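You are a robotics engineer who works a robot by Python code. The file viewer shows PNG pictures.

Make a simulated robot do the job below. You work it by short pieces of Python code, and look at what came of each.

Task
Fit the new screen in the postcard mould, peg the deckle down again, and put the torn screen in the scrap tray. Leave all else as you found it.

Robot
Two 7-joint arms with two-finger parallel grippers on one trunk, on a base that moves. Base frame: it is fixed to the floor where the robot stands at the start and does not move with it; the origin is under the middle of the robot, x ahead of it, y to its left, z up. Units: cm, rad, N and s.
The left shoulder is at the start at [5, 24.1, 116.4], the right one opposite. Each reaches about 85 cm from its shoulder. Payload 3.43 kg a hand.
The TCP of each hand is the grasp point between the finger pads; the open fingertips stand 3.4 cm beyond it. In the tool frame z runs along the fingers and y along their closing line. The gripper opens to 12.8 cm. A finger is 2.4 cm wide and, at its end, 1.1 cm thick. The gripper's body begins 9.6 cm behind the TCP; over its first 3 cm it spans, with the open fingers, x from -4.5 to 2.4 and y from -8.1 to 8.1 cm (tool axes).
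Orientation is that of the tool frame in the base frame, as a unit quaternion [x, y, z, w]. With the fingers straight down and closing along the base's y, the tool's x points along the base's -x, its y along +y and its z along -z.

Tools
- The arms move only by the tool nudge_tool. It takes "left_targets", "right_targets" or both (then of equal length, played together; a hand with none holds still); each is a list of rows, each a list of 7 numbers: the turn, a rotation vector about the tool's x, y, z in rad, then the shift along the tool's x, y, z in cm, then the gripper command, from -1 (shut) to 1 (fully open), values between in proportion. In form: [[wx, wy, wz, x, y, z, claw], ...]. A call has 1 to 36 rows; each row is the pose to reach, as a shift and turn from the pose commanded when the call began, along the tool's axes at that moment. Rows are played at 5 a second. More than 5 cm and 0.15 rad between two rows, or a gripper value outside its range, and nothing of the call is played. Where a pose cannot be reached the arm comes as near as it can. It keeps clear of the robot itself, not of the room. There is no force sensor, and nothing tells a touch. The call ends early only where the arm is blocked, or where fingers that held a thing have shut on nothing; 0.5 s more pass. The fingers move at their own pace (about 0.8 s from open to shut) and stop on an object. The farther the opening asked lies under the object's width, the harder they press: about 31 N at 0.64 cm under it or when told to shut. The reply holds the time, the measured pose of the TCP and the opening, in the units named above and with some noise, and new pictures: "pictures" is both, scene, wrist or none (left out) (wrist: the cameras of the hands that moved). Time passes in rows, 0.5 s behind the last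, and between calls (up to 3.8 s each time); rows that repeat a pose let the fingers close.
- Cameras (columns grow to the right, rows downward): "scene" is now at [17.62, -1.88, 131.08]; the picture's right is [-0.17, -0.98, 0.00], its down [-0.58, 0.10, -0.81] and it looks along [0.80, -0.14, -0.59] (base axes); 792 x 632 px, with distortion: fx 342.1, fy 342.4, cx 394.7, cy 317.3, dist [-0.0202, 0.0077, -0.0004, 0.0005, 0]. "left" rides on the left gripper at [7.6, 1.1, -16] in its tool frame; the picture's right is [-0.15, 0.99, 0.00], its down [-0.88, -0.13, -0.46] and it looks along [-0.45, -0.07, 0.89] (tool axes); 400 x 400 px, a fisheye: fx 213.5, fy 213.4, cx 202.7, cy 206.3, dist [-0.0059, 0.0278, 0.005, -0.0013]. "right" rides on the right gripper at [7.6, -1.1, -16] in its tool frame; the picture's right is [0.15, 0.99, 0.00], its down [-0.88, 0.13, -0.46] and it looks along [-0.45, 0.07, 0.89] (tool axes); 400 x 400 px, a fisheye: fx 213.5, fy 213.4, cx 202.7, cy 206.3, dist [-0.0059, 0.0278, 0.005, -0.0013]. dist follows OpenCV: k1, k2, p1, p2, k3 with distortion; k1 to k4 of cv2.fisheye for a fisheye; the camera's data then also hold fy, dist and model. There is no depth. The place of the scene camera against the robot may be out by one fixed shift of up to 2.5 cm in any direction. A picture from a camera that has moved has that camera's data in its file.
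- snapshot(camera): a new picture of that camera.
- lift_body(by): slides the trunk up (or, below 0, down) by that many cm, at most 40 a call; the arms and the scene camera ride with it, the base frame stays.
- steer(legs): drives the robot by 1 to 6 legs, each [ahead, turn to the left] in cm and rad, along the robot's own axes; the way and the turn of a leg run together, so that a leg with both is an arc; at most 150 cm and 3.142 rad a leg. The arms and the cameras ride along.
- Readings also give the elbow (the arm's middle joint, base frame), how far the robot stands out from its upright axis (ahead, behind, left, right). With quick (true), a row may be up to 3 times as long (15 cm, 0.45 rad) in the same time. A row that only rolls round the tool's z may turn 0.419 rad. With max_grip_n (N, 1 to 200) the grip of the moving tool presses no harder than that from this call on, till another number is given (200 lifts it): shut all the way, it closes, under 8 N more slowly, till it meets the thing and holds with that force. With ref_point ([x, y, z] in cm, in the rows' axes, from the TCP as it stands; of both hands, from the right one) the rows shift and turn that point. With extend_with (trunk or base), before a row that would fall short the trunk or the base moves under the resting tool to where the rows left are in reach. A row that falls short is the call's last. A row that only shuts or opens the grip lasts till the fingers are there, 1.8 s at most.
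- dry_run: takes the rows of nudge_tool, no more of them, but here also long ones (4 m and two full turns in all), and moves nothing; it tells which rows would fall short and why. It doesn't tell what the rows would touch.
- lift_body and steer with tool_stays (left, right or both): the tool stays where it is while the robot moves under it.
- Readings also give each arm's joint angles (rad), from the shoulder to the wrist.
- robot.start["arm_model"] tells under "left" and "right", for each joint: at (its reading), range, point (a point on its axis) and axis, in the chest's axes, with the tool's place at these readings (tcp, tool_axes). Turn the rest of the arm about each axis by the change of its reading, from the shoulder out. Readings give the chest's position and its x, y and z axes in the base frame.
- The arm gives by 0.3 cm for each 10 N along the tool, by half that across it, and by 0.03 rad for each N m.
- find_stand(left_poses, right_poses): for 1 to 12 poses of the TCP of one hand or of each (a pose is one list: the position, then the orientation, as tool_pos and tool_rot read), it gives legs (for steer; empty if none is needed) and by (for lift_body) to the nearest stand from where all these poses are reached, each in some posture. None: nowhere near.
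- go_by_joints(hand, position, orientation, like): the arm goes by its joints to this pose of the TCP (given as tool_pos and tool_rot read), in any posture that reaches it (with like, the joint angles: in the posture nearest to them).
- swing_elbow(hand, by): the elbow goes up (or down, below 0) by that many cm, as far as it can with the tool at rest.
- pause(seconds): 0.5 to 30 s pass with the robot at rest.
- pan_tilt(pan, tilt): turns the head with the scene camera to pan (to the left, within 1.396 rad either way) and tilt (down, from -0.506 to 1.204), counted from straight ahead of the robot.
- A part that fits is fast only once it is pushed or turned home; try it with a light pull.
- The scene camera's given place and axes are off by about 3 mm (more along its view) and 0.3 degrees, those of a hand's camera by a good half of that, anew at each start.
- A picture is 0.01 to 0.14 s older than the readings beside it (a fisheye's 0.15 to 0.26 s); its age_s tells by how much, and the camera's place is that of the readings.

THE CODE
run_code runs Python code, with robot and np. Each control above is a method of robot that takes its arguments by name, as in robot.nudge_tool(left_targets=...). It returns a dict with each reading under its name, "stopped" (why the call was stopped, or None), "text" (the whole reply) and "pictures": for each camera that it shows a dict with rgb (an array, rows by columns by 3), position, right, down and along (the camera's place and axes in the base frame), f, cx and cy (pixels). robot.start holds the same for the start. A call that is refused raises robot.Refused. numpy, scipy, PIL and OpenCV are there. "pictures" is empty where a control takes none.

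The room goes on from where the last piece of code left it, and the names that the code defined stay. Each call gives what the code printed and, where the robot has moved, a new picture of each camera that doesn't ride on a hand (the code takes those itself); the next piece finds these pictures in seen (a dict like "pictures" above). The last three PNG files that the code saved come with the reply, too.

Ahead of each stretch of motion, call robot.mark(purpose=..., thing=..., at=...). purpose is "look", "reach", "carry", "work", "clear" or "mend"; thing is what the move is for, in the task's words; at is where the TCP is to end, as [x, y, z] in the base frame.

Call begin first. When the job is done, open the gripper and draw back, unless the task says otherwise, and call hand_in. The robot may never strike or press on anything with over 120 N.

Request:
begin()

```text
The code runs in /workdir/runs/start0.
clock: 0.0
left_tool_pos: [41.83, 13.89, 107.03]
left_tool_rot: [-0.001, 1.0, 0.0, 0.0]
left_width: 12.79
left_joint angles: [1.791, 0.625, -1.384, 1.815, -1.312, 1.827, -1.901]
left_elbow: [30.5, 40.5, 122.09]
right_tool_pos: [46.73, -19.96, 102.0]
right_tool_rot: [0.0, 1.0, 0.0, 0.0]
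right_width: 12.79
right_joint angles: [1.51, 0.703, -1.19, 1.716, -1.569, 1.915, -2.138]
right_elbow: [29.85, -42.82, 115.66]
trunk travel left (down, up): [-33.5, 6.6]
robot x, y, heading: [0.04, 0.11, -0.002]
stands out: [51.4, 28.0, 47.0, 49.8]
chest position: [-0.08, -0.04, 116.36]
chest axes: [[1.0, 0.0, 0.0], [0.0, 1.0, 0.0], [0.0, 0.0, 1.0]]
head pan, tilt: [-0.175, 0.625]
at 0 s; pictures: scene
```

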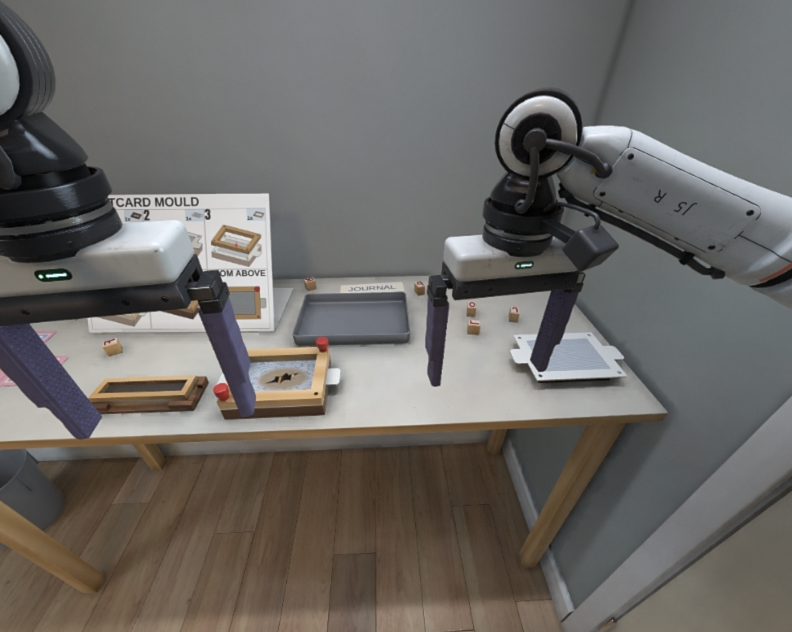

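```python
from PIL import Image
import cv2
print(robot.start.keys())
print(robot.start['arm_model'])
P={}
for c in ['scene','left','right']:
    r=robot.snapshot(camera=c)
    P[c]=r['pictures'][c]
    print({k:v for k,v in P[c].items() if k!='rgb'})
def up(img,box=None,s=3,name='a.png'):
    im=Image.fromarray(np.asarray(img).astype(np.uint8))
    if box: im=im.crop(box)
    im=im.resize((int(im.width*s),int(im.height*s)),Image.LANCZOS); im.save(name)
up(P['scene']['rgb'],(60,180,440,450),4,'s.png')
up(P['left']['rgb'],None,2.5,'l.png')
up(P['right']['rgb'],None,2.5,'r.png')
print(r['text'])
```

```text
dict_keys(['stopped', 'text', 'clock', 'left_tool_pos', 'left_tool_rot', 'left_width', 'left_joint angles', 'left_elbow', 'right_tool_pos', 'right_tool_rot', 'right_width', 'right_joint angles', 'right_elbow', 'trunk travel left (down, up)', 'robot x, y, heading', 'stands out', 'chest position', 'chest axes', 'head pan, tilt', 'pictures', 'arm_model'])
{'left': {'at': [1.79158, 0.62483, -1.3844, 1.81427, -1.31319, 1.82806, -1.90066], 'range': [[-1.15192, 2.96706], [-0.40143, 2.56563], [-2.56563, 2.56563], [0.03491, 2.51327], [-2.86234, 2.86234], [-2.00713, 2.00713], [-3.00197, 3.00197]], 'point': [[5.0, 17.68, 0.0], [5.0, 24.12, 0.0], [12.36, 29.55, 1.65], [30.57, 40.65, 6.12], [35.38, 32.62, 9.06], [41.79, 13.97, 14.25], [41.79, 13.97, 8.75]], 'axis': [[0.0, -1.0, 0.0], [-0.2189, 0.0, 0.9757], [-0.7914, -0.5849, -0.1776], [0.3209, -0.1503, -0.9351], [-0.3141, 0.9146, -0.2548], [0.9458, 0.3248, -0.0001], [0.0, 0.0004, 1.0]], 'slides': [False, False, False, False, False, False, False], 'tcp': [41.79, 13.96, -9.35], 'tool_axes': [[-1.0, -0.0009, 0.0], [-0.0009, 1.0, -0.0004], [0.0, -0.0004, -1.0]]}, 'right': {'at': [1.50884, 0.70354, -1.19031, 1.71548, -1.56923, 1.91428,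 -2.13838], 'range': [[-1.15192, 2.96706], [-0.40143, 2.56563], [-2.56563, 2.56563], [0.03491, 2.51327], [-2.86234, 2.86234], [-2.00713, 2.00713], [-3.00197, 3.00197]], 'point': [[5.0, -17.67, 0.0], [5.0, -24.11, 0.0], [12.08, -30.13, -0.44], [29.84, -42.75, -0.8], [36.38, -36.21, 2.44], [46.71, -20.01, 9.31], [46.71, -20.01, 3.81]], 'axis': [[0.0, -1.0, 0.0], [-0.0619, 0.0, -0.9981], [0.7611, -0.647, -0.0472], [-0.1823, -0.2832, 0.9416], [0.5062, 0.7939, 0.3368], [-0.8432, 0.5376, 0.0], [0.0, 0.0001, -1.0]], 'slides': [False, False, False, False, False, False, False], 'tcp': [46.71, -20.01, -14.29], 'tool_axes': [[-1.0, 0.0001, 0.0], [0.0001, 1.0, 0.0001], [0.0, 0.0001, -1.0]]}}
{'position': array([ 17.62,  -1.88, 131.08]), 'right': array([-0.1739, -0.9848,  0.    ]), 'down': array([-0.5765,  0.1018, -0.8107]), 'along': array([ 0.7984, -0.141 , -0.5854]), 'f': 342.1, 'cx': 394.7, 'cy': 317.3, 'fy': 342.4, 'dist': array([-0.0202,  0.0077, -0.0004,  0.0005,  0.    ]), 'model': 'radial', 'age_s': 0.028}
{'position': array([ 34.25,  15.08, 123.  ]), 'right': array([ 1.450e-01,  9.895e-01, -1.000e-04]), 'down': array([ 0.881 , -0.129 ,  0.4551]), 'along': array([ 0.4503, -0.066 , -0.8904]), 'f': 213.5, 'cx': 202.7, 'cy': 206.3, 'fy': 213.4, 'dist': array([-0.0059,  0.0278,  0.005 , -0.0013]), 'model': 'fisheye', 'age_s': 0.191}
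{'position': array([ 39.08, -21.02, 118.09]), 'right': array([-1.467e-01,  9.891e-01,  1.000e-04]), 'down': array([0.8803, 0.1306, 0.4561]), 'along': array([ 0.451 ,  0.0669, -0.89  ]), 'f': 213.5, 'cx': 202.7, 'cy': 206.3, 'fy': 213.4, 'dist': array([-0.0059,  0.0278,  0.005 , -0.0013]), 'model': 'fisheye', 'age_s': 0.174}
taken
at 0 s; pictures: s.png, l.png, r.png
```

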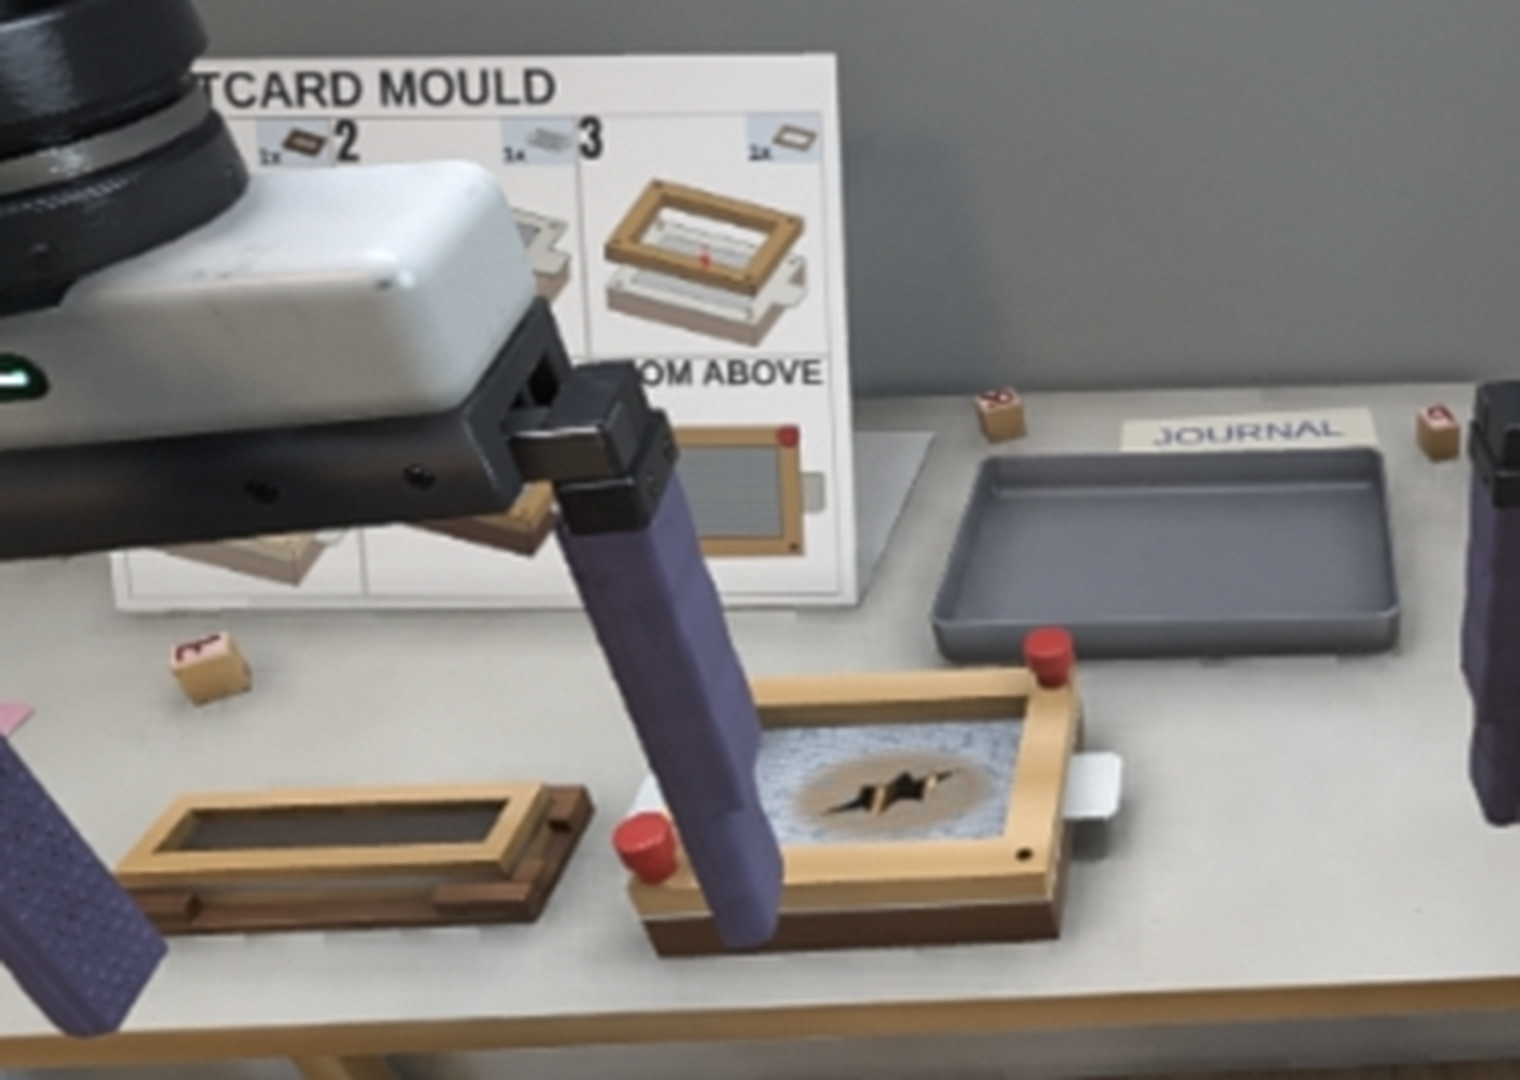

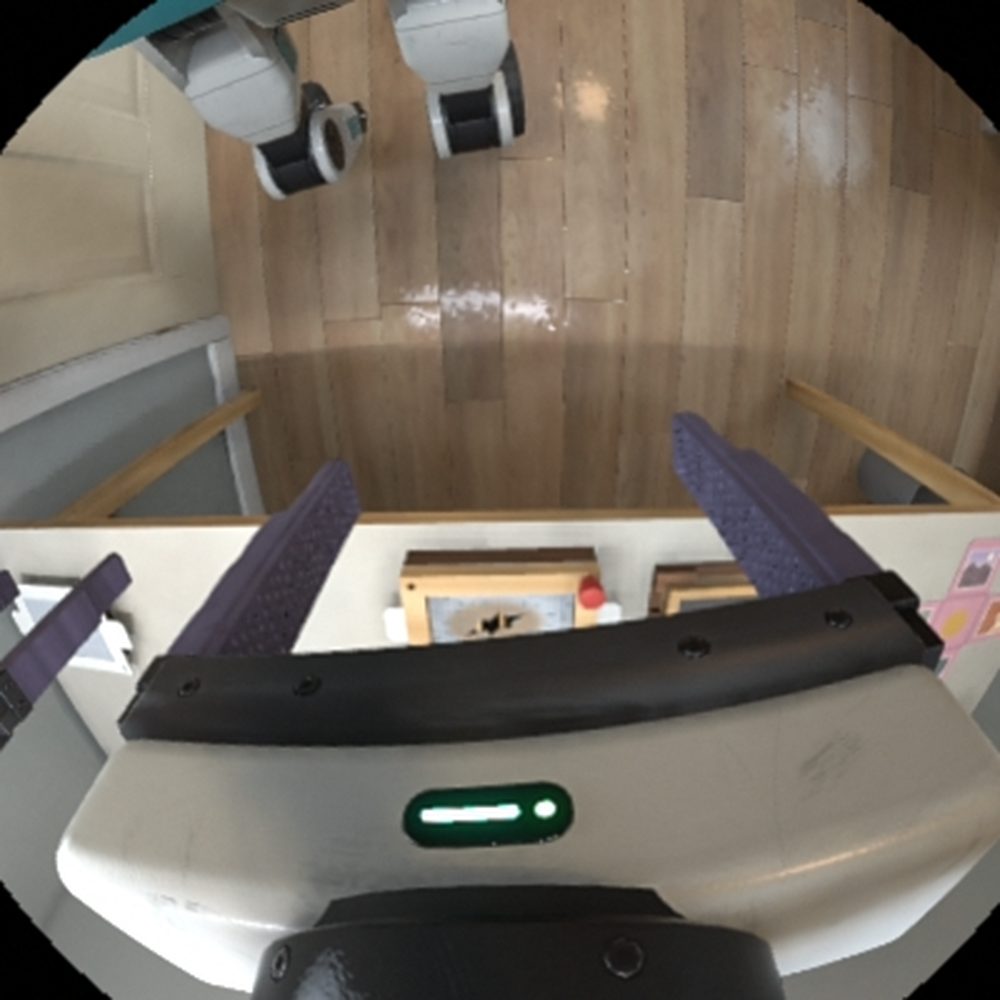

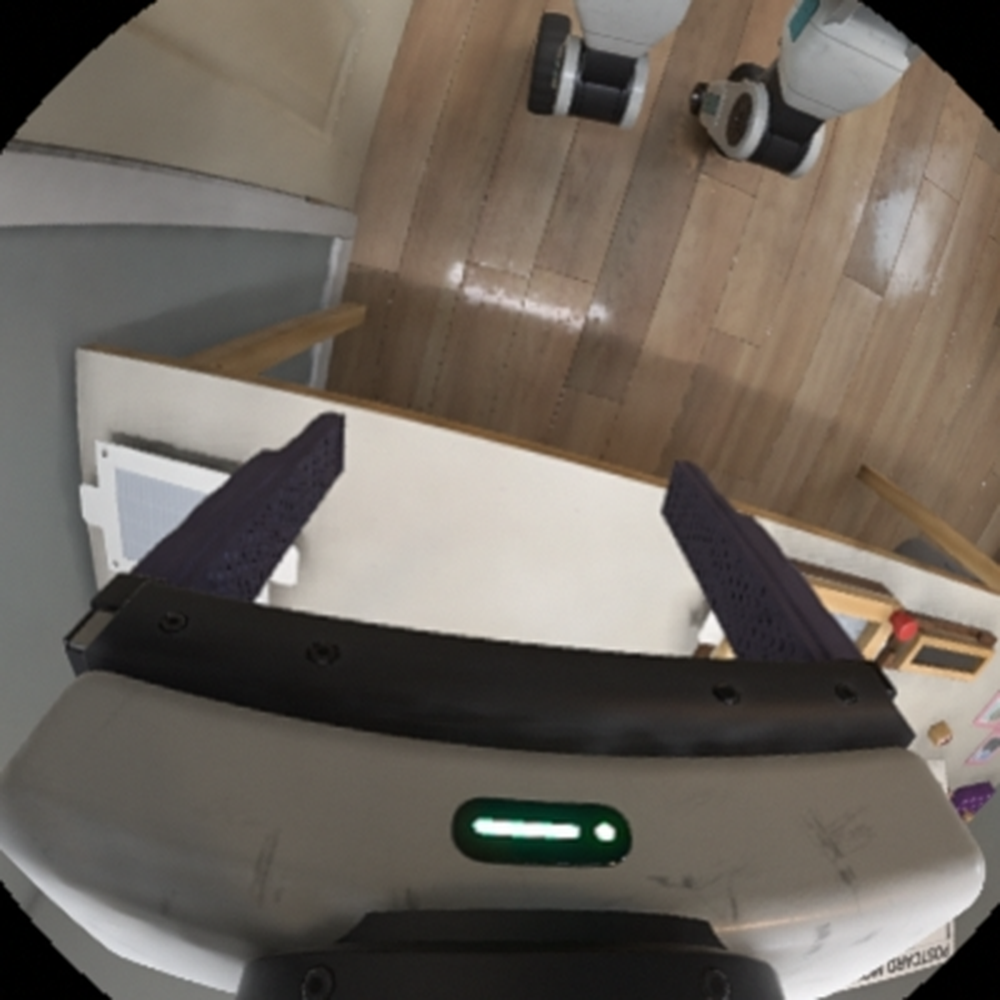

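```python
from scipy.spatial.transform import Rotation as R
from scipy.optimize import least_squares
def Kof(c): return np.array([[c['f'],0,c['cx']],[0,c['fy'],c['cy']],[0,0,1.]])
def axes(c):
    M=np.array([c['right'],c['down'],c['along']],float)
    U,S,Vt=np.linalg.svd(M); return U@Vt
def ray(c,uv):
    p=np.array(uv,float).reshape(-1,1,2)
    if c['model']=='fisheye': n=cv2.fisheye.undistortPoints(p,Kof(c),np.array(c['dist'],float))
    else: n=cv2.undistortPointsIter(p,Kof(c),np.array(c['dist'],float),None,None,(3,50,1e-9))
    n=n.reshape(-1,2); d=np.c_[n,np.ones(len(n))]@axes(c)
    d/=np.linalg.norm(d,axis=1)[:,None]
    return d if np.ndim(uv)>1 else d[0]
def proj(c,X):
    X=np.array(X,float); one=X.ndim==1
    q=(X.reshape(-1,3)-c['position'])@axes(c).T
    if c['model']=='fisheye':
        r=np.hypot(q[:,0],q[:,1]); th=np.arctan2(r,q[:,2]); k=c['dist']
        td=th*(1+k[0]*th**2+k[1]*th**4+k[2]*th**6+k[3]*th**8)
        uv=np.c_[c['f']*td*q[:,0]/r+c['cx'],c['fy']*td*q[:,1]/r+c['cy']]
    else:
        uv=cv2.projectPoints(q.reshape(-1,1,3),np.zeros(3),np.zeros(3),Kof(c),np.array(c['dist'],float))[0].reshape(-1,2)
    return uv[0] if one else uv
def onz(c,uv,z):
    d=ray(c,uv); p=np.array(c['position'])
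    if d.ndim==1: return p+d*(z-p[2])/d[2]
    return p+d*((z-p[2])/d[:,2])[:,None]
def tri(obs):
    A=np.zeros((3,3));b=np.zeros(3)
    for c,uv in obs:
        d=ray(c,uv);M=np.eye(3)-np.outer(d,d);A+=M;b+=M@c['position']
    X=np.linalg.solve(A,b)
    return X,[np.round(proj(c,X)-uv,1) for c,uv in obs]
np.set_printoptions(precision=2,suppress=True)
S=P['scene'];L=P['left'];Rr=P['right']
def sc(u,v): return (60+u/4-.5+.125,180+v/4-.5+.125)
print('peg near',tri([(S,sc(643,833)),(L,(592/2.5,596/2.5)),(Rr,(905/2.5,628/2.5))]))
print('hole',tri([(S,sc(1023,854)),(L,(411/2.5,587/2.5))]))
print('base corner',tri([(S,sc(1058,937)),(L,(408/2.5,550/2.5))]))
print('base corner',tri([(S,sc(660,955)),(L,(594/2.5,548/2.5))]))
print('table corner',tri([(S,(667,412)),(Rr,(78/2.5,349/2.5))]))
up(S['rgb'],(400,250,700,450),5,'s.png')
up(S['rgb'],(190,310,360,440),8,'s2.png')
```

```text
peg near (array([60.01, 18.7 , 88.78]), [array([5.7, 2.4]), array([2.5, 1.2]), array([1.8, 0.7])])
hole (array([56.6 ,  4.21, 89.02]), [array([-0.1,  0.4]), array([-0.1,  0.3])])
base corner (array([55.83,  3.4 , 84.54]), [array([-0.3,  0.7]), array([-0.2,  0.5])])
base corner (array([56.86, 19.  , 85.84]), [array([ 0.5, -0.8]), array([ 0.3, -0.6])])
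table corner (array([ 46.89, -54.84,  83.26]), [array([-1.2,  0.3]), array([-0.8, -0.1])])
at 0 s; pictures: s.png, s2.png
```

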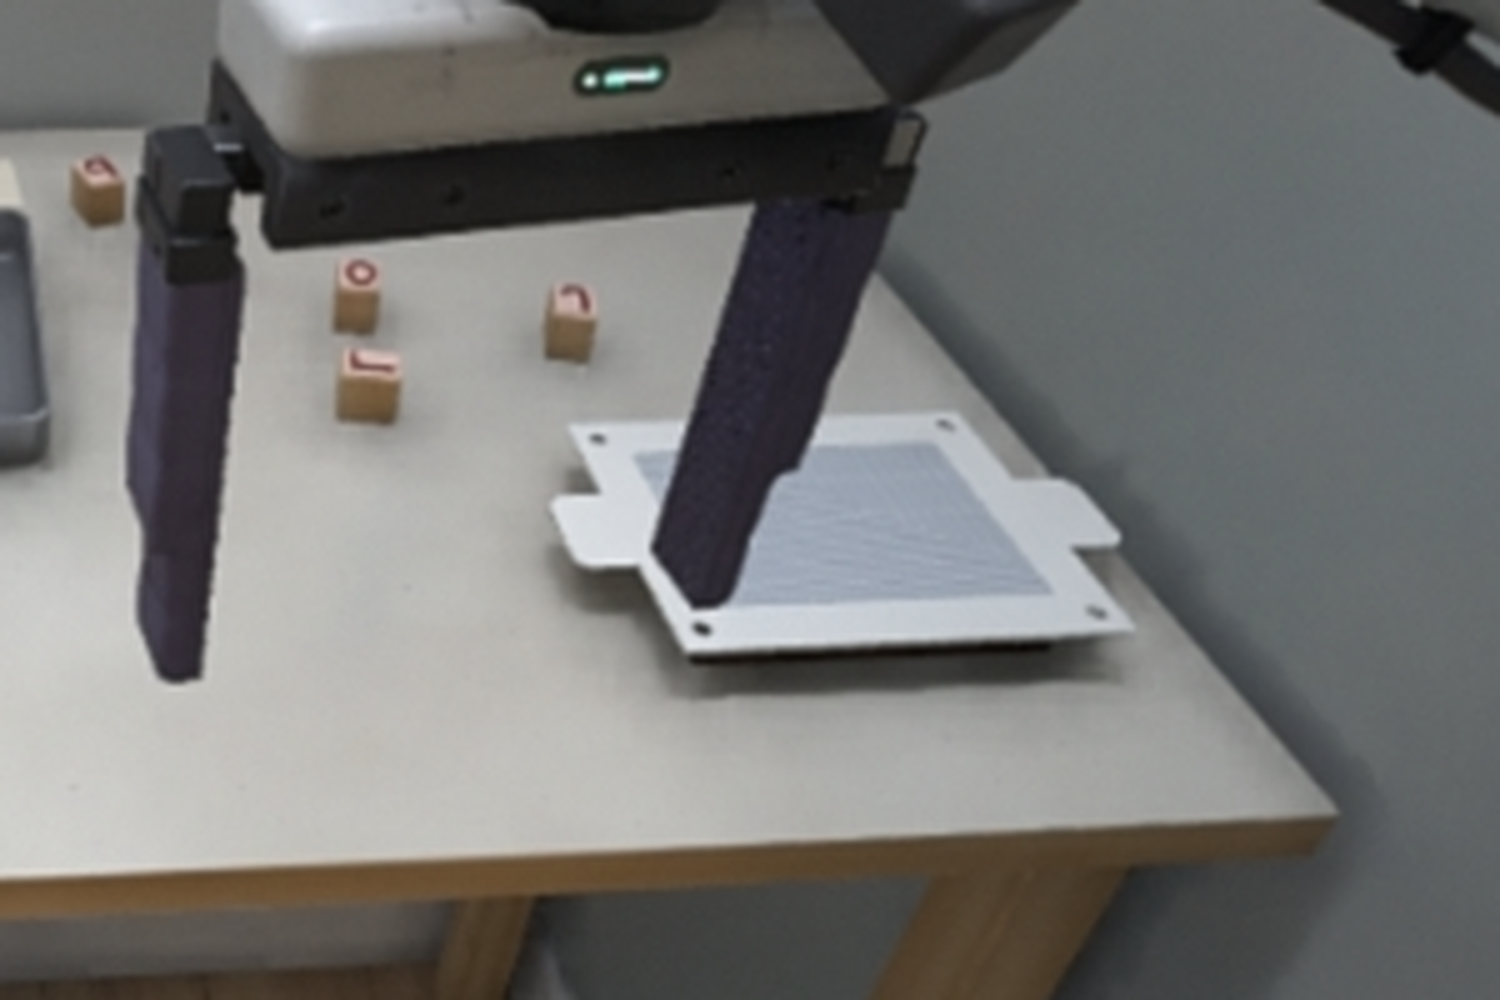

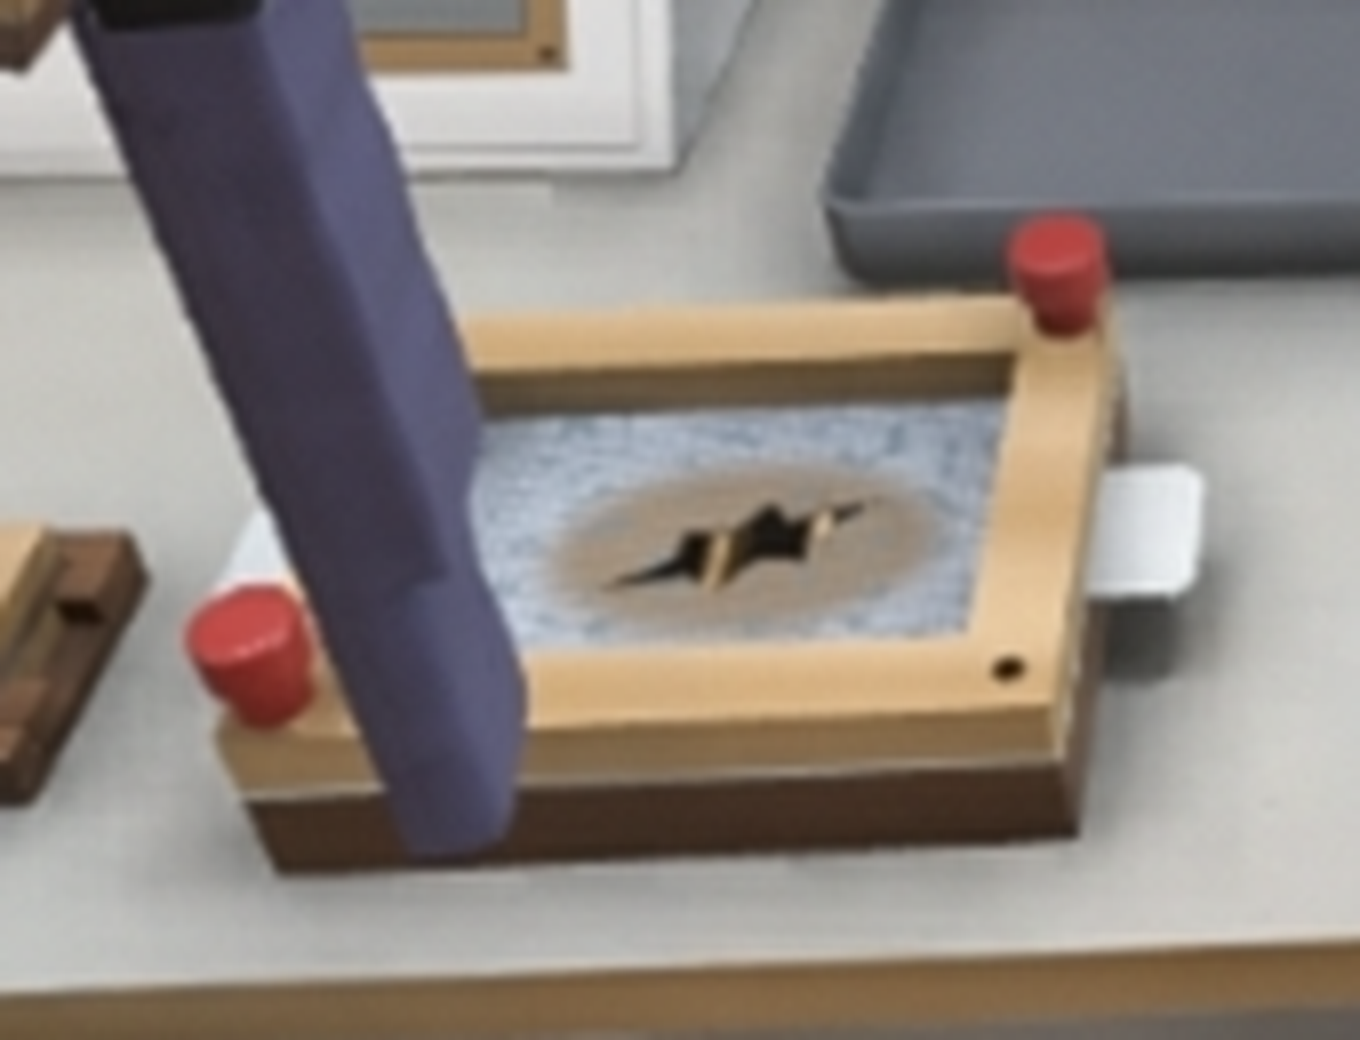

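```python
from PIL import ImageDraw
def view(c,box=None,s=4,name='a.png',pts=None,lines=None,grid=0,gain=1.0):
    img=np.asarray(c['rgb']).astype(np.float32)
    if gain!=1: img=255*(img/255)**(1/gain)
    im=Image.fromarray(np.clip(img,0,255).astype(np.uint8))
    if box is None: box=(0,0,im.width,im.height)
    im=im.crop(box); im=im.resize((int(im.width*s),int(im.height*s)),Image.BICUBIC)
    d=ImageDraw.Draw(im)
    f=lambda uv:((uv[0]+.5-box[0])*s,(uv[1]+.5-box[1])*s)
    if grid:
        for u in range((box[0]//grid+1)*grid,box[2],grid):
            x=f((u,0))[0]; d.line([(x,0),(x,8)],fill='yellow'); d.text((x+2,8),str(u),fill='yellow')
            for v in range((box[1]//grid+1)*grid,box[3],grid):
                y=f((0,v))[1]; d.ellipse([x-1,y-1,x+1,y+1],fill='cyan')
        for v in range((box[1]//grid+1)*grid,box[3],grid):
            y=f((0,v))[1]; d.line([(0,y),(8,y)],fill='yellow'); d.text((10,y-5),str(v),fill='yellow')
    if pts is not None:
        for X in pts:
            x,y=f(proj(c,X) if len(X)==3 else X); d.line([(x-4,y),(x+4,y)],fill='lime'); d.line([(x,y-4),(x,y+4)],fill='lime')
    if lines is not None:
        for ln in lines:
            ln=np.array(ln,float); q=np.vstack([np.linspace(a,b,12) for a,b in zip(ln[:-1],ln[1:])])
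            d.line([f(u) for u in proj(c,q)],fill='lime')
    im.save(name)
st=robot.start
def tips(pos,rot,w):
    Rm=R.from_quat(rot); out=[]
    for sg in (1,-1):
        out.append([np.array(pos)+Rm.apply([x,sg*y,3.4]) for x,y in [(1.2,w/2),(1.2,w/2+1.1),(-1.2,w/2+1.1),(-1.2,w/2),(1.2,w/2)]])
    return out
tl=tips(st['left_tool_pos'],st['left_tool_rot'],12.79); tr=tips(st['right_tool_pos'],st['right_tool_rot'],12.79)
view(S,(40,300,600,460),3,'s.png',lines=tl+tr)
view(L,(100,140,320,260),6,'l.png',lines=tl,grid=10)
view(Rr,(100,140,320,260),6,'r.png',lines=tr,grid=10)
```

```text
at 0 s; pictures: s.png, l.png, r.png
```

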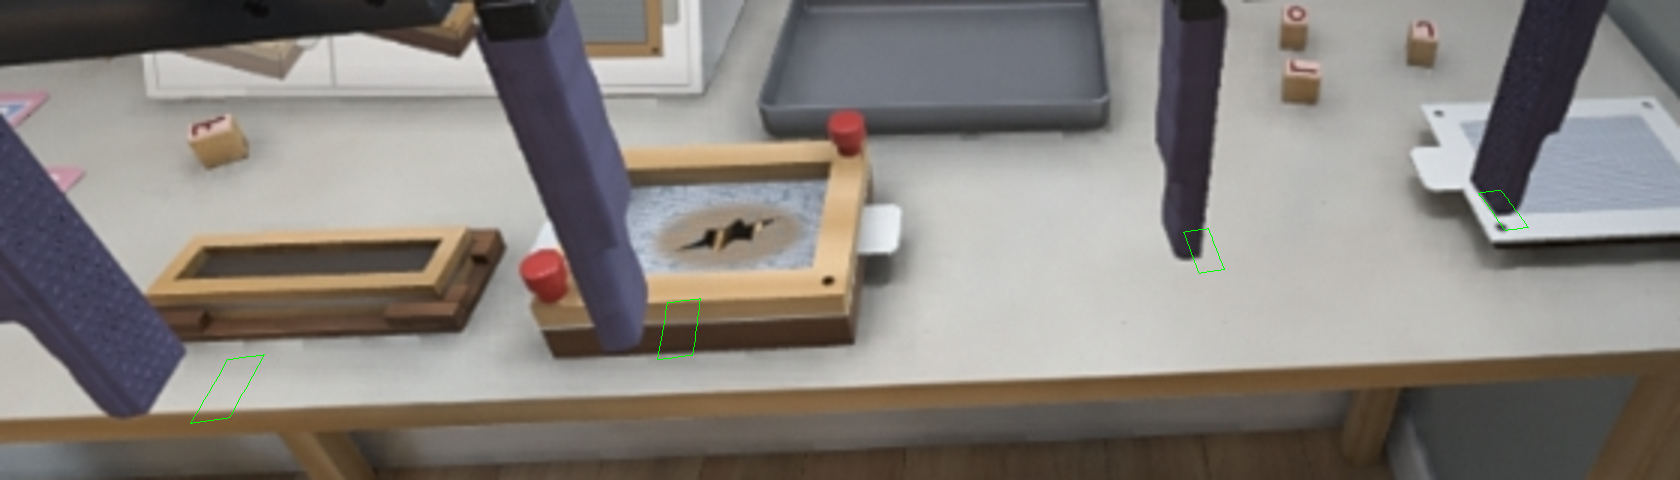

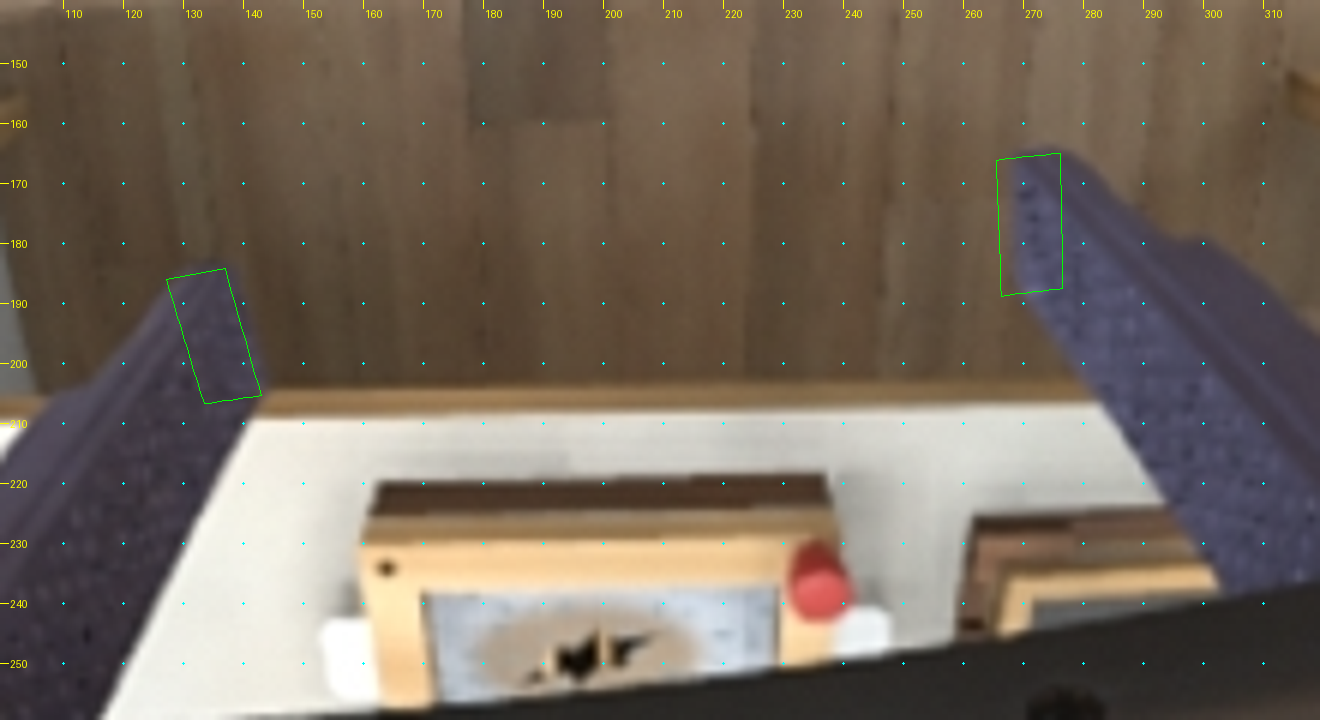

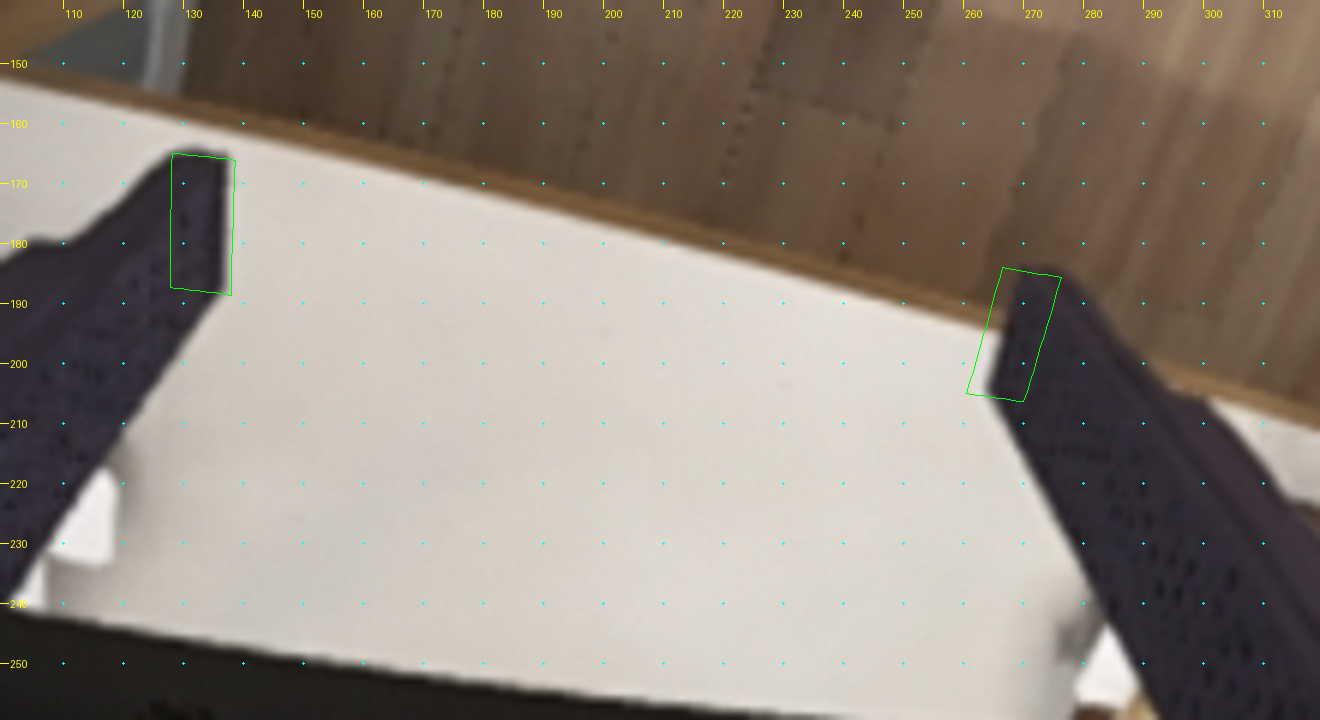

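```python
def mosaic(items,name,cols=2):
    ims=[]
    for it in items:
        view(name='_t.bmp',**it); ims.append(Image.open('_t.bmp').copy())
    w=max(i.width for i in ims);h=max(i.height for i in ims)
    M=Image.new('RGB',(w*cols,h*((len(ims)+cols-1)//cols)))
    for k,i in enumerate(ims): M.paste(i,((k%cols)*w,(k//cols)*h))
    M.save(name)
mosaic([dict(c=S,box=b,s=10,grid=10,gain=1.6) for b in [(55,390,115,450),(210,370,270,430),(405,340,465,400),(510,325,570,385)]],'m.png')
```

```text
at 0 s; pictures: m.png
```

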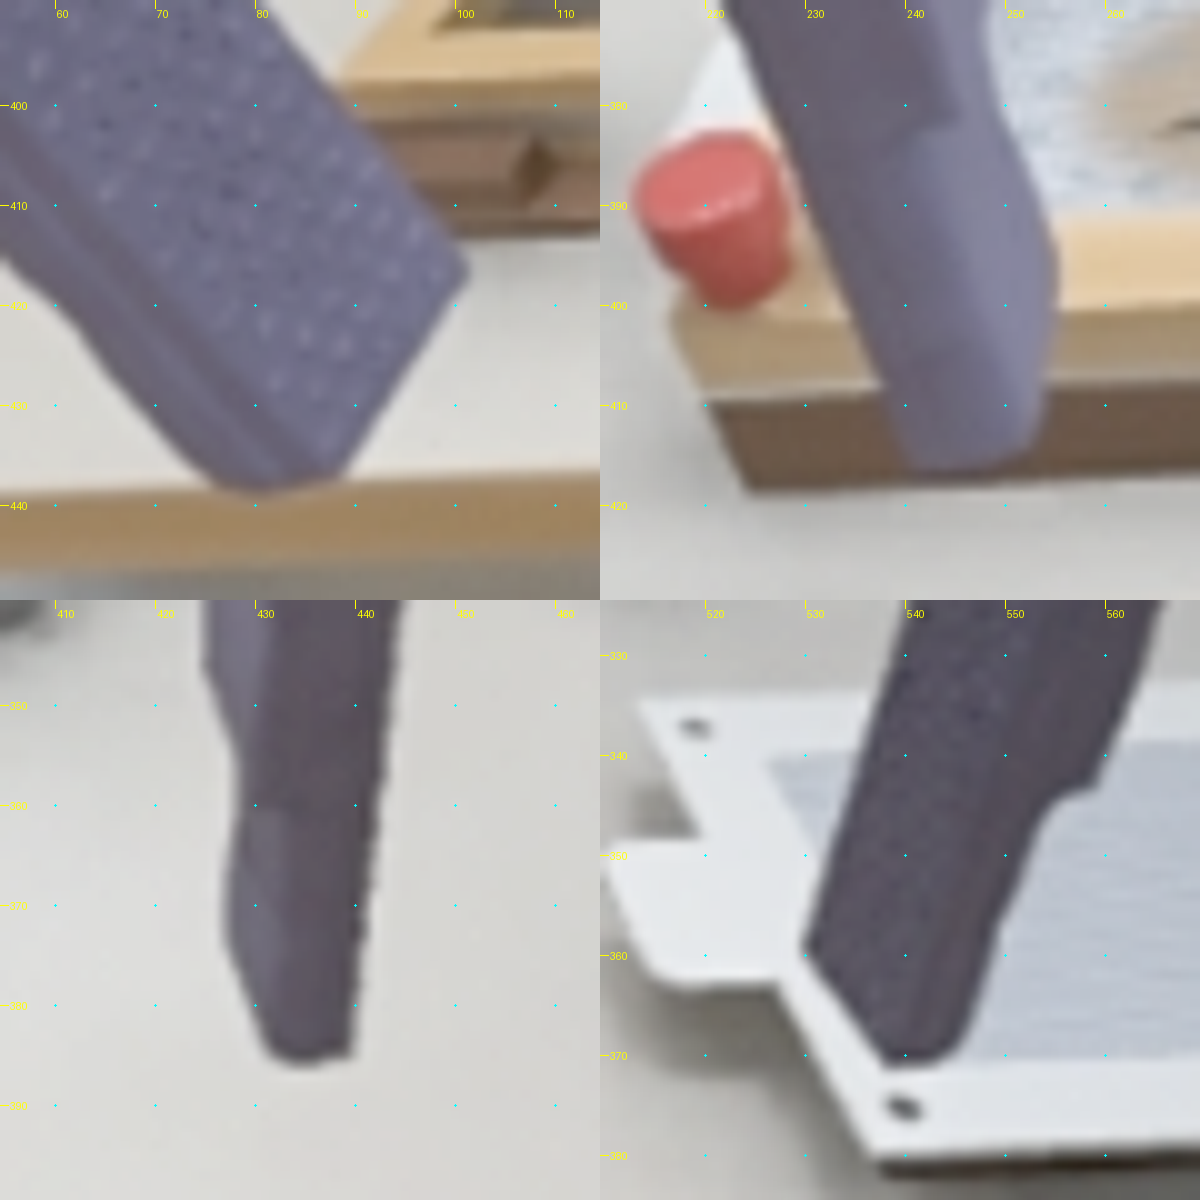

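```python
obs=[(tl[0][0],(88.5,437.5)),(tl[0][3],(101.8,416.5)),(tl[1][0],(240.5,416.3)),(tr[0][0],(439.7,385.3)),(tr[1][0],(538,371.2)),(tr[1][3],(529.6,359.3))]
def adj(c,t,w=(0,0,0)):
    c=dict(c); c['position']=np.array(c['position'])+t
    M=R.from_rotvec(w).as_matrix()@axes(c); c['right'],c['down'],c['along']=M
    return c
def res(p):
    c=adj(S,p[:3],p[3:]); return np.r_[np.concatenate([proj(c,X)-u for X,u in obs]),p[3:]/0.004]
o=least_squares(res,np.zeros(6)); print(o.x[:3],o.x[3:]*57.3,o.fun)
S1=adj(S,o.x[:3],o.x[3:]); SC0=o.x.copy()
print('peg near',tri([(S1,(220,387.3)),(L,(236.3,238.5)),(Rr,(905/2.5,628/2.5))]))
print('hole',tri([(S1,sc(1023,854)),(L,(164,234))]))
print('base corner',tri([(S1,sc(1058,937)),(L,(162.3,219.7))]))
print('base corner',tri([(S1,(224.3,418.7)),(L,(237,218.3))]))
print('table corner',tri([(S1,(667,412)),(Rr,(78/2.5,349/2.5))]))
print('new hole',tri([(S1,(400+1097/5-.5,250+611/5-.5)),(Rr,(104/2.5-.5,453/2.5-.5))]))
```

```text
[ 0.69 -1.22 -1.59] [ 0.04 -0.06 -0.21] [-0.11  0.08  0.32 -0.93 -0.53  0.46  0.93  0.2   0.15  0.58 -0.69 -0.29
  0.18 -0.28 -0.9 ]
peg near (array([59.88, 17.96, 88.72]), [array([-1.3,  1.1]), array([-0.7,  0.9]), array([-0.2, -0.1])])
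hole (array([58.4 ,  3.19, 86.12]), [array([-0.3,  0.9]), array([-0.2,  0.7])])
base corner (array([57.33,  2.33, 81.83]), [array([-0.5,  1.2]), array([-0.3,  0.9])])
base corner (array([59.52, 19.17, 81.59]), [array([-0.6,  1. ]), array([-0.3,  0.7])])
table corner (array([ 47.23, -55.95,  81.86]), [array([ 0., -0.]), array([0., 0.])])
new hole (array([ 55.  , -51.55,  84.8 ]), [array([ 0.8, -0.2]), array([0.6, 0.1])])
at 0 s; pictures: none, as the robot has not moved
```

```python
def ortho(c,z,xr,yr,s=10,name='o.png',pts=None,step=5,gain=1.0,F=None):
    # picture up = +x, left = +y ; F=(origin xy, yaw) local frame
    xs=xr[1]-(np.arange(int((xr[1]-xr[0])*s))+.5)/s; ys=yr[1]-(np.arange(int((yr[1]-yr[0])*s))+.5)/s
    X,Y=np.meshgrid(xs,ys,indexing='ij'); Q=np.c_[X.ravel(),Y.ravel(),np.full(X.size,z)]
    if F is not None: Q=R.from_euler('z',F[2]).apply(Q)+[F[0],F[1],0]
    q=(Q-c['position'])@axes(c).T
    if c['model']=='fisheye': uv=proj(c,Q)
    else:
        x=q[:,0]/q[:,2];y=q[:,1]/q[:,2];r2=x*x+y*y;k=c['dist'];g=1+k[0]*r2+k[1]*r2*r2
        uv=np.c_[c['f']*(x*g+2*k[2]*x*y+k[3]*(r2+2*x*x))+c['cx'],c['fy']*(y*g+k[2]*(r2+2*y*y)+2*k[3]*x*y)+c['cy']]
    uv=uv.reshape(X.shape+(2,)).astype(np.float32)
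    a=cv2.remap(np.asarray(c['rgb']).astype(np.float32),uv[...,0],uv[...,1],cv2.INTER_CUBIC)
    a=255*(np.clip(a,0,255)/255)**(1/gain)
    im=Image.fromarray(a.astype(np.uint8)); d=ImageDraw.Draw(im)
    for x in np.arange(np.ceil(xr[0]/step)*step,xr[1],step):
        d.text((2,(xr[1]-x)*s-5),'%g'%x,fill='yellow')
        for y in np.arange(np.ceil(yr[0]/step)*step,yr[1],step):
            u,v=(yr[1]-y)*s,(xr[1]-x)*s; d.ellipse([u-1,v-1,u+1,v+1],fill='blue'); d.text((u-5,2),'%g'%y,fill='yellow')
    for p in (pts if pts is not None else []):
        u,v=(yr[1]-p[1])*s,(xr[1]-p[0])*s; d.line([(u-5,v),(u+5,v)],fill='lime'); d.line([(u,v-5),(u,v+5)],fill='lime')
    if name: im.save(name)
    return im
ortho(S1,81.8,(40,110),(-65,65),11,'o.png')
def s2(u,v): return (190+u/8-.5,310+v/8-.5)
for n,u in dict(NL=(215,738),NR=(1052,705),FR=(1108,293),inNR=(968,634),inFR=(1015,350)).items(): print(n,onz(S1,s2(*u),86.1))
for n,u in dict(pegF=(1057,245),pegN=(245,625)).items(): print(n,onz(S1,s2(*u),88.7))
def s3(u,v): return (400+u/5-.5,250+v/5-.5)
for n,u in dict(NL=(685,655),NR=(1136,630),FR=(957,412),FL=(566,424),t1=(640,567),t2=(600,494),t3=(548,495)).items(): print(n,onz(S1,s3(*u),84.7))
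for u in [(503,437),(530,510),(570,612)]: print('wall foot',onz(S1,u,0))
```

```text
NL [59.56 19.02 86.1 ]
NR [57.47  2.23 86.1 ]
FR [70.32  0.81 86.1 ]
inNR [59.74  3.96 86.1 ]
inFR [68.62  3.03 86.1 ]
pegF [69.14  1.71 88.7 ]
pegN [60.02 17.78 88.7 ]
NL [ 55.83 -35.42  84.7 ]
NR [ 53.95 -52.2   84.7 ]
FR [ 66.62 -53.85  84.7 ]
FL [ 68.87 -37.16  84.7 ]
t1 [ 60.31 -36.03  84.7 ]
t2 [ 64.48 -36.49  84.7 ]
t3 [ 64.8  -34.43  84.7 ]
wall foot [ 98.45 -65.2    0.  ]
wall foot [ 67.81 -61.78   0.  ]
wall foot [ 38.65 -59.19   0.  ]
at 0 s; pictures: o.png
```

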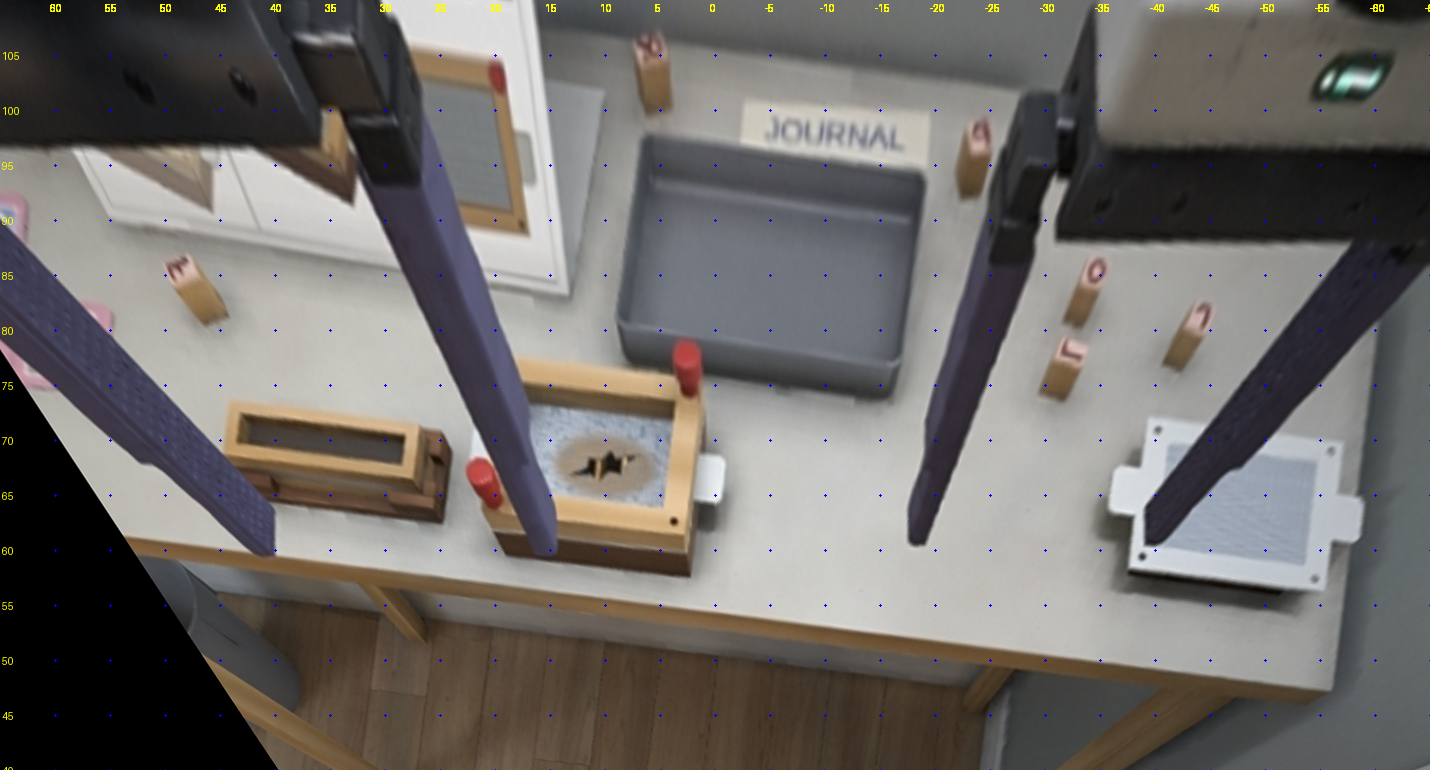

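```python
R0=R.from_quat([0,1,0,0])
def rz(deg): return R.from_euler('z',deg,degrees=True)*R0
CMD={}; LAST=dict(st)
def claw(w): return float(np.clip(w/12.8*2-1,-1,1))
def sync(r,hands=('left','right')):
    for h in hands:
        g=CMD[h]['w'] if h in CMD else 12.8
        CMD[h]=dict(p=np.array(r[h+'_tool_pos'],float),R=R.from_quat(r[h+'_tool_rot']),w=g)
sync(st)
def dense(h,wps,blend):
    P_=[CMD[h]['p']];Q=[CMD[h]['R']];W=[CMD[h]['w']]
    for p,q,w in wps:
        P_.append(P_[-1] if p is None else np.array(p,float));Q.append(Q[-1] if q is None else q);W.append(W[-1] if w is None else w)
    P_=np.array(P_);n=len(P_)-1;t=np.linspace(0,n,200*n+1)
    pos=np.array([np.interp(t,range(n+1),P_[:,k]) for k in range(3)]).T
    for i in range(1,n):
        la=np.linalg.norm(P_[i]-P_[i-1]);lb=np.linalg.norm(P_[i+1]-P_[i])
        if min(la,lb)<1e-3 or blend<=0: continue
        a=min(.5,blend/la);b=min(.5,blend/lb);A=P_[i]+(P_[i-1]-P_[i])*a;B=P_[i]+(P_[i+1]-P_[i])*b
        m=(t>=i-a)&(t<=i+b);s=np.interp(t[m],[i-a,i,i+b],[0,.5,1])[:,None]
        pos[m]=(1-s)**2*A+2*s*(1-s)*P_[i]+s*s*B
    seg=np.minimum(t.astype(int),n-1)
    rv=[(Q[i].inv()*Q[i+1]).as_rotvec() for i in range(n)]
    rot=R.concatenate([Q[i]*R.from_rotvec(rv[i]*(x-i)) for i,x in zip(seg,t)])
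    return pos,rot,np.interp(t,range(n+1),W),seg
def plan(h,wps,v=4.0,wv=0.13,blend=3,n=None):
    pos,rot,w,seg=dense(h,wps,blend)
    vv=np.broadcast_to(np.array(v,float),(len(wps),))[seg[:-1]]
    ds=np.maximum(np.linalg.norm(np.diff(pos,axis=0),axis=1)/vv,(rot[:-1].inv()*rot[1:]).magnitude()/wv)+1e-7
    s=np.r_[0,np.cumsum(ds)];T=s[-1]
    N=n or (int(np.ceil(T))+(1 if T>1.5 else 0))
    k=np.ones(N)
    if N>2: k[0]=k[-1]=.5
    idx=np.minimum(np.searchsorted(s,np.cumsum(k)/k.sum()*T),len(s)-1); idx[-1]=len(s)-1
    Ri=CMD[h]['R'].inv()
    rows=[[float(x) for x in np.r_[(Ri*rot[int(i)]).as_rotvec(),Ri.apply(pos[i]-CMD[h]['p']),claw(w[i])]] for i in idx]
    return rows,dict(p=pos[-1],R=rot[len(s)-1],w=w[-1])
def ang(q):
    q=q if isinstance(q,R) else R.from_quat(q)
    return (q*R0.inv()).as_euler('zyx',degrees=True)
def report(r,hands=('left','right')):
    print('t',r['clock'],'stopped',r['stopped'])
    for h in hands: print(h,np.array(r[h+'_tool_pos']),'ang',ang(r[h+'_tool_rot']),'w',r[h+'_width'],'cmd',CMD[h]['p'],'elbow',r[h+'_elbow'],'q',r[h+'_joint angles'])
def move(left=None,right=None,v=4.0,wv=0.13,blend=3,dry=False,vl=None,vr=None,**kw):
    global LAST
    W={h:w for h,w in (('left',left),('right',right)) if w}
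    V=dict(left=vl or v,right=vr or v)
    N=max(len(plan(h,w,V[h],wv,blend)[0]) for h,w in W.items())
    pl={h:plan(h,w,V[h],wv,blend,N) for h,w in W.items()}
    a={h+'_targets':pl[h][0] for h in W}
    if dry: r=robot.dry_run(**a); print(N,'rows',r['text']); return r
    r=robot.nudge_tool(**a,**kw); LAST=r
    for h in W: CMD[h]=pl[h][1]
    report(r,W)
    if r['stopped']: print(r['text']); sync(r,W)
    return r
def snap(c,n=1):
    ps=[robot.snapshot(camera=c)['pictures'][c] for _ in range(n)]
    o=dict(ps[-1])
    for k in ('rgb','position','right','down','along'): o[k]=np.mean([np.array(p[k],float) for p in ps],axis=0)
    return o
print('wheel',onz(L,(190,62),8),onz(Rr,(240,50),8))
robot.mark(purpose='look',thing='instruction card of the postcard mould',at=[37,32,105])
r=move(left=[([37,32,105],rz(-7),5.0)])
robot.mark(purpose='reach',thing='postcard mould',at=[69.7,-12,102])
r=robot.steer(legs=[[12.4,0.66],[12.4,-0.66]]); print(r['text']); sync(r)
robot.mark(purpose='look',thing='postcard mould and its card',at=[float(x) for x in r['right_tool_pos']])
r=robot.pan_tilt(pan=0.0,tilt=0.95); print(r['text']); LAST=r
S2=snap('scene',4)
view(S2,(50,100,450,450),4,'s.png')
```

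```text
wheel [10.01 12.1   8.  ] [ 7.31 -7.31  8.  ]
t 1.7 stopped None
left [ 37.    32.26 105.06] ang [-7.11  0.13 -0.22] w 4.99 cmd [ 37.  32. 105.] elbow [16.85, 52.72, 119.4] q [1.772, 1.229, -1.379, 2.046, -1.326, 1.873, -2.403]
clock: 6.0
left_tool_pos: [60.38, 39.67, 105.11]
left_tool_rot: [0.069, 0.998, 0.0, 0.0]
left_width: 4.99
left_joint angles: [1.77, 1.227, -1.377, 2.047, -1.328, 1.876, -2.4]
left_elbow: [40.6, 60.25, 119.18]
right_tool_pos: [69.39, -12.9, 102.05]
right_tool_rot: [0.008, 1.0, -0.001, 0.0]
right_width: 12.79
right_joint angles: [1.508, 0.705, -1.19, 1.717, -1.569, 1.915, -2.138]
right_elbow: [52.22, -35.49, 115.44]
trunk travel left (down, up): [-33.5, 6.6]
robot x, y, heading: [22.87, 7.92, -0.015]
stands out: [51.4, 28.0, 59.1, 49.8]
chest position: [22.99, 7.8, 116.31]
chest axes: [[0.9999, -0.0151, -0.0001], [0.0151, 0.9999, 0.0001], [0.0001, -0.0001, 1.0]]
head pan, tilt: [-0.175, 0.625]
clock: 7.2
left_tool_pos: [60.4, 39.66, 105.11]
left_tool_rot: [0.07, 0.998, 0.0, 0.0]
left_width: 4.99
left_joint angles: [1.77, 1.227, -1.377, 2.047, -1.328, 1.876, -2.4]
left_elbow: [40.6, 60.25, 119.18]
right_tool_pos: [69.39, -12.9, 102.06]
right_tool_rot: [0.008, 1.0, -0.001, 0.0]
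right_width: 12.79
right_joint angles: [1.508, 0.705, -1.19, 1.717, -1.569, 1.915, -2.138]
right_elbow: [52.22, -35.49, 115.44]
trunk travel left (down, up): [-33.5, 6.6]
robot x, y, heading: [22.89, 7.93, -0.015]
stands out: [51.4, 28.0, 59.1, 49.8]
chest position: [23.0, 7.82, 116.31]
chest axes: [[0.9999, -0.0154, 0.0], [0.0154, 0.9999, 0.0], [0.0, 0.0, 1.0]]
head pan, tilt: [0.002, 0.949]
at 7 s; pictures: scene, s.png
```

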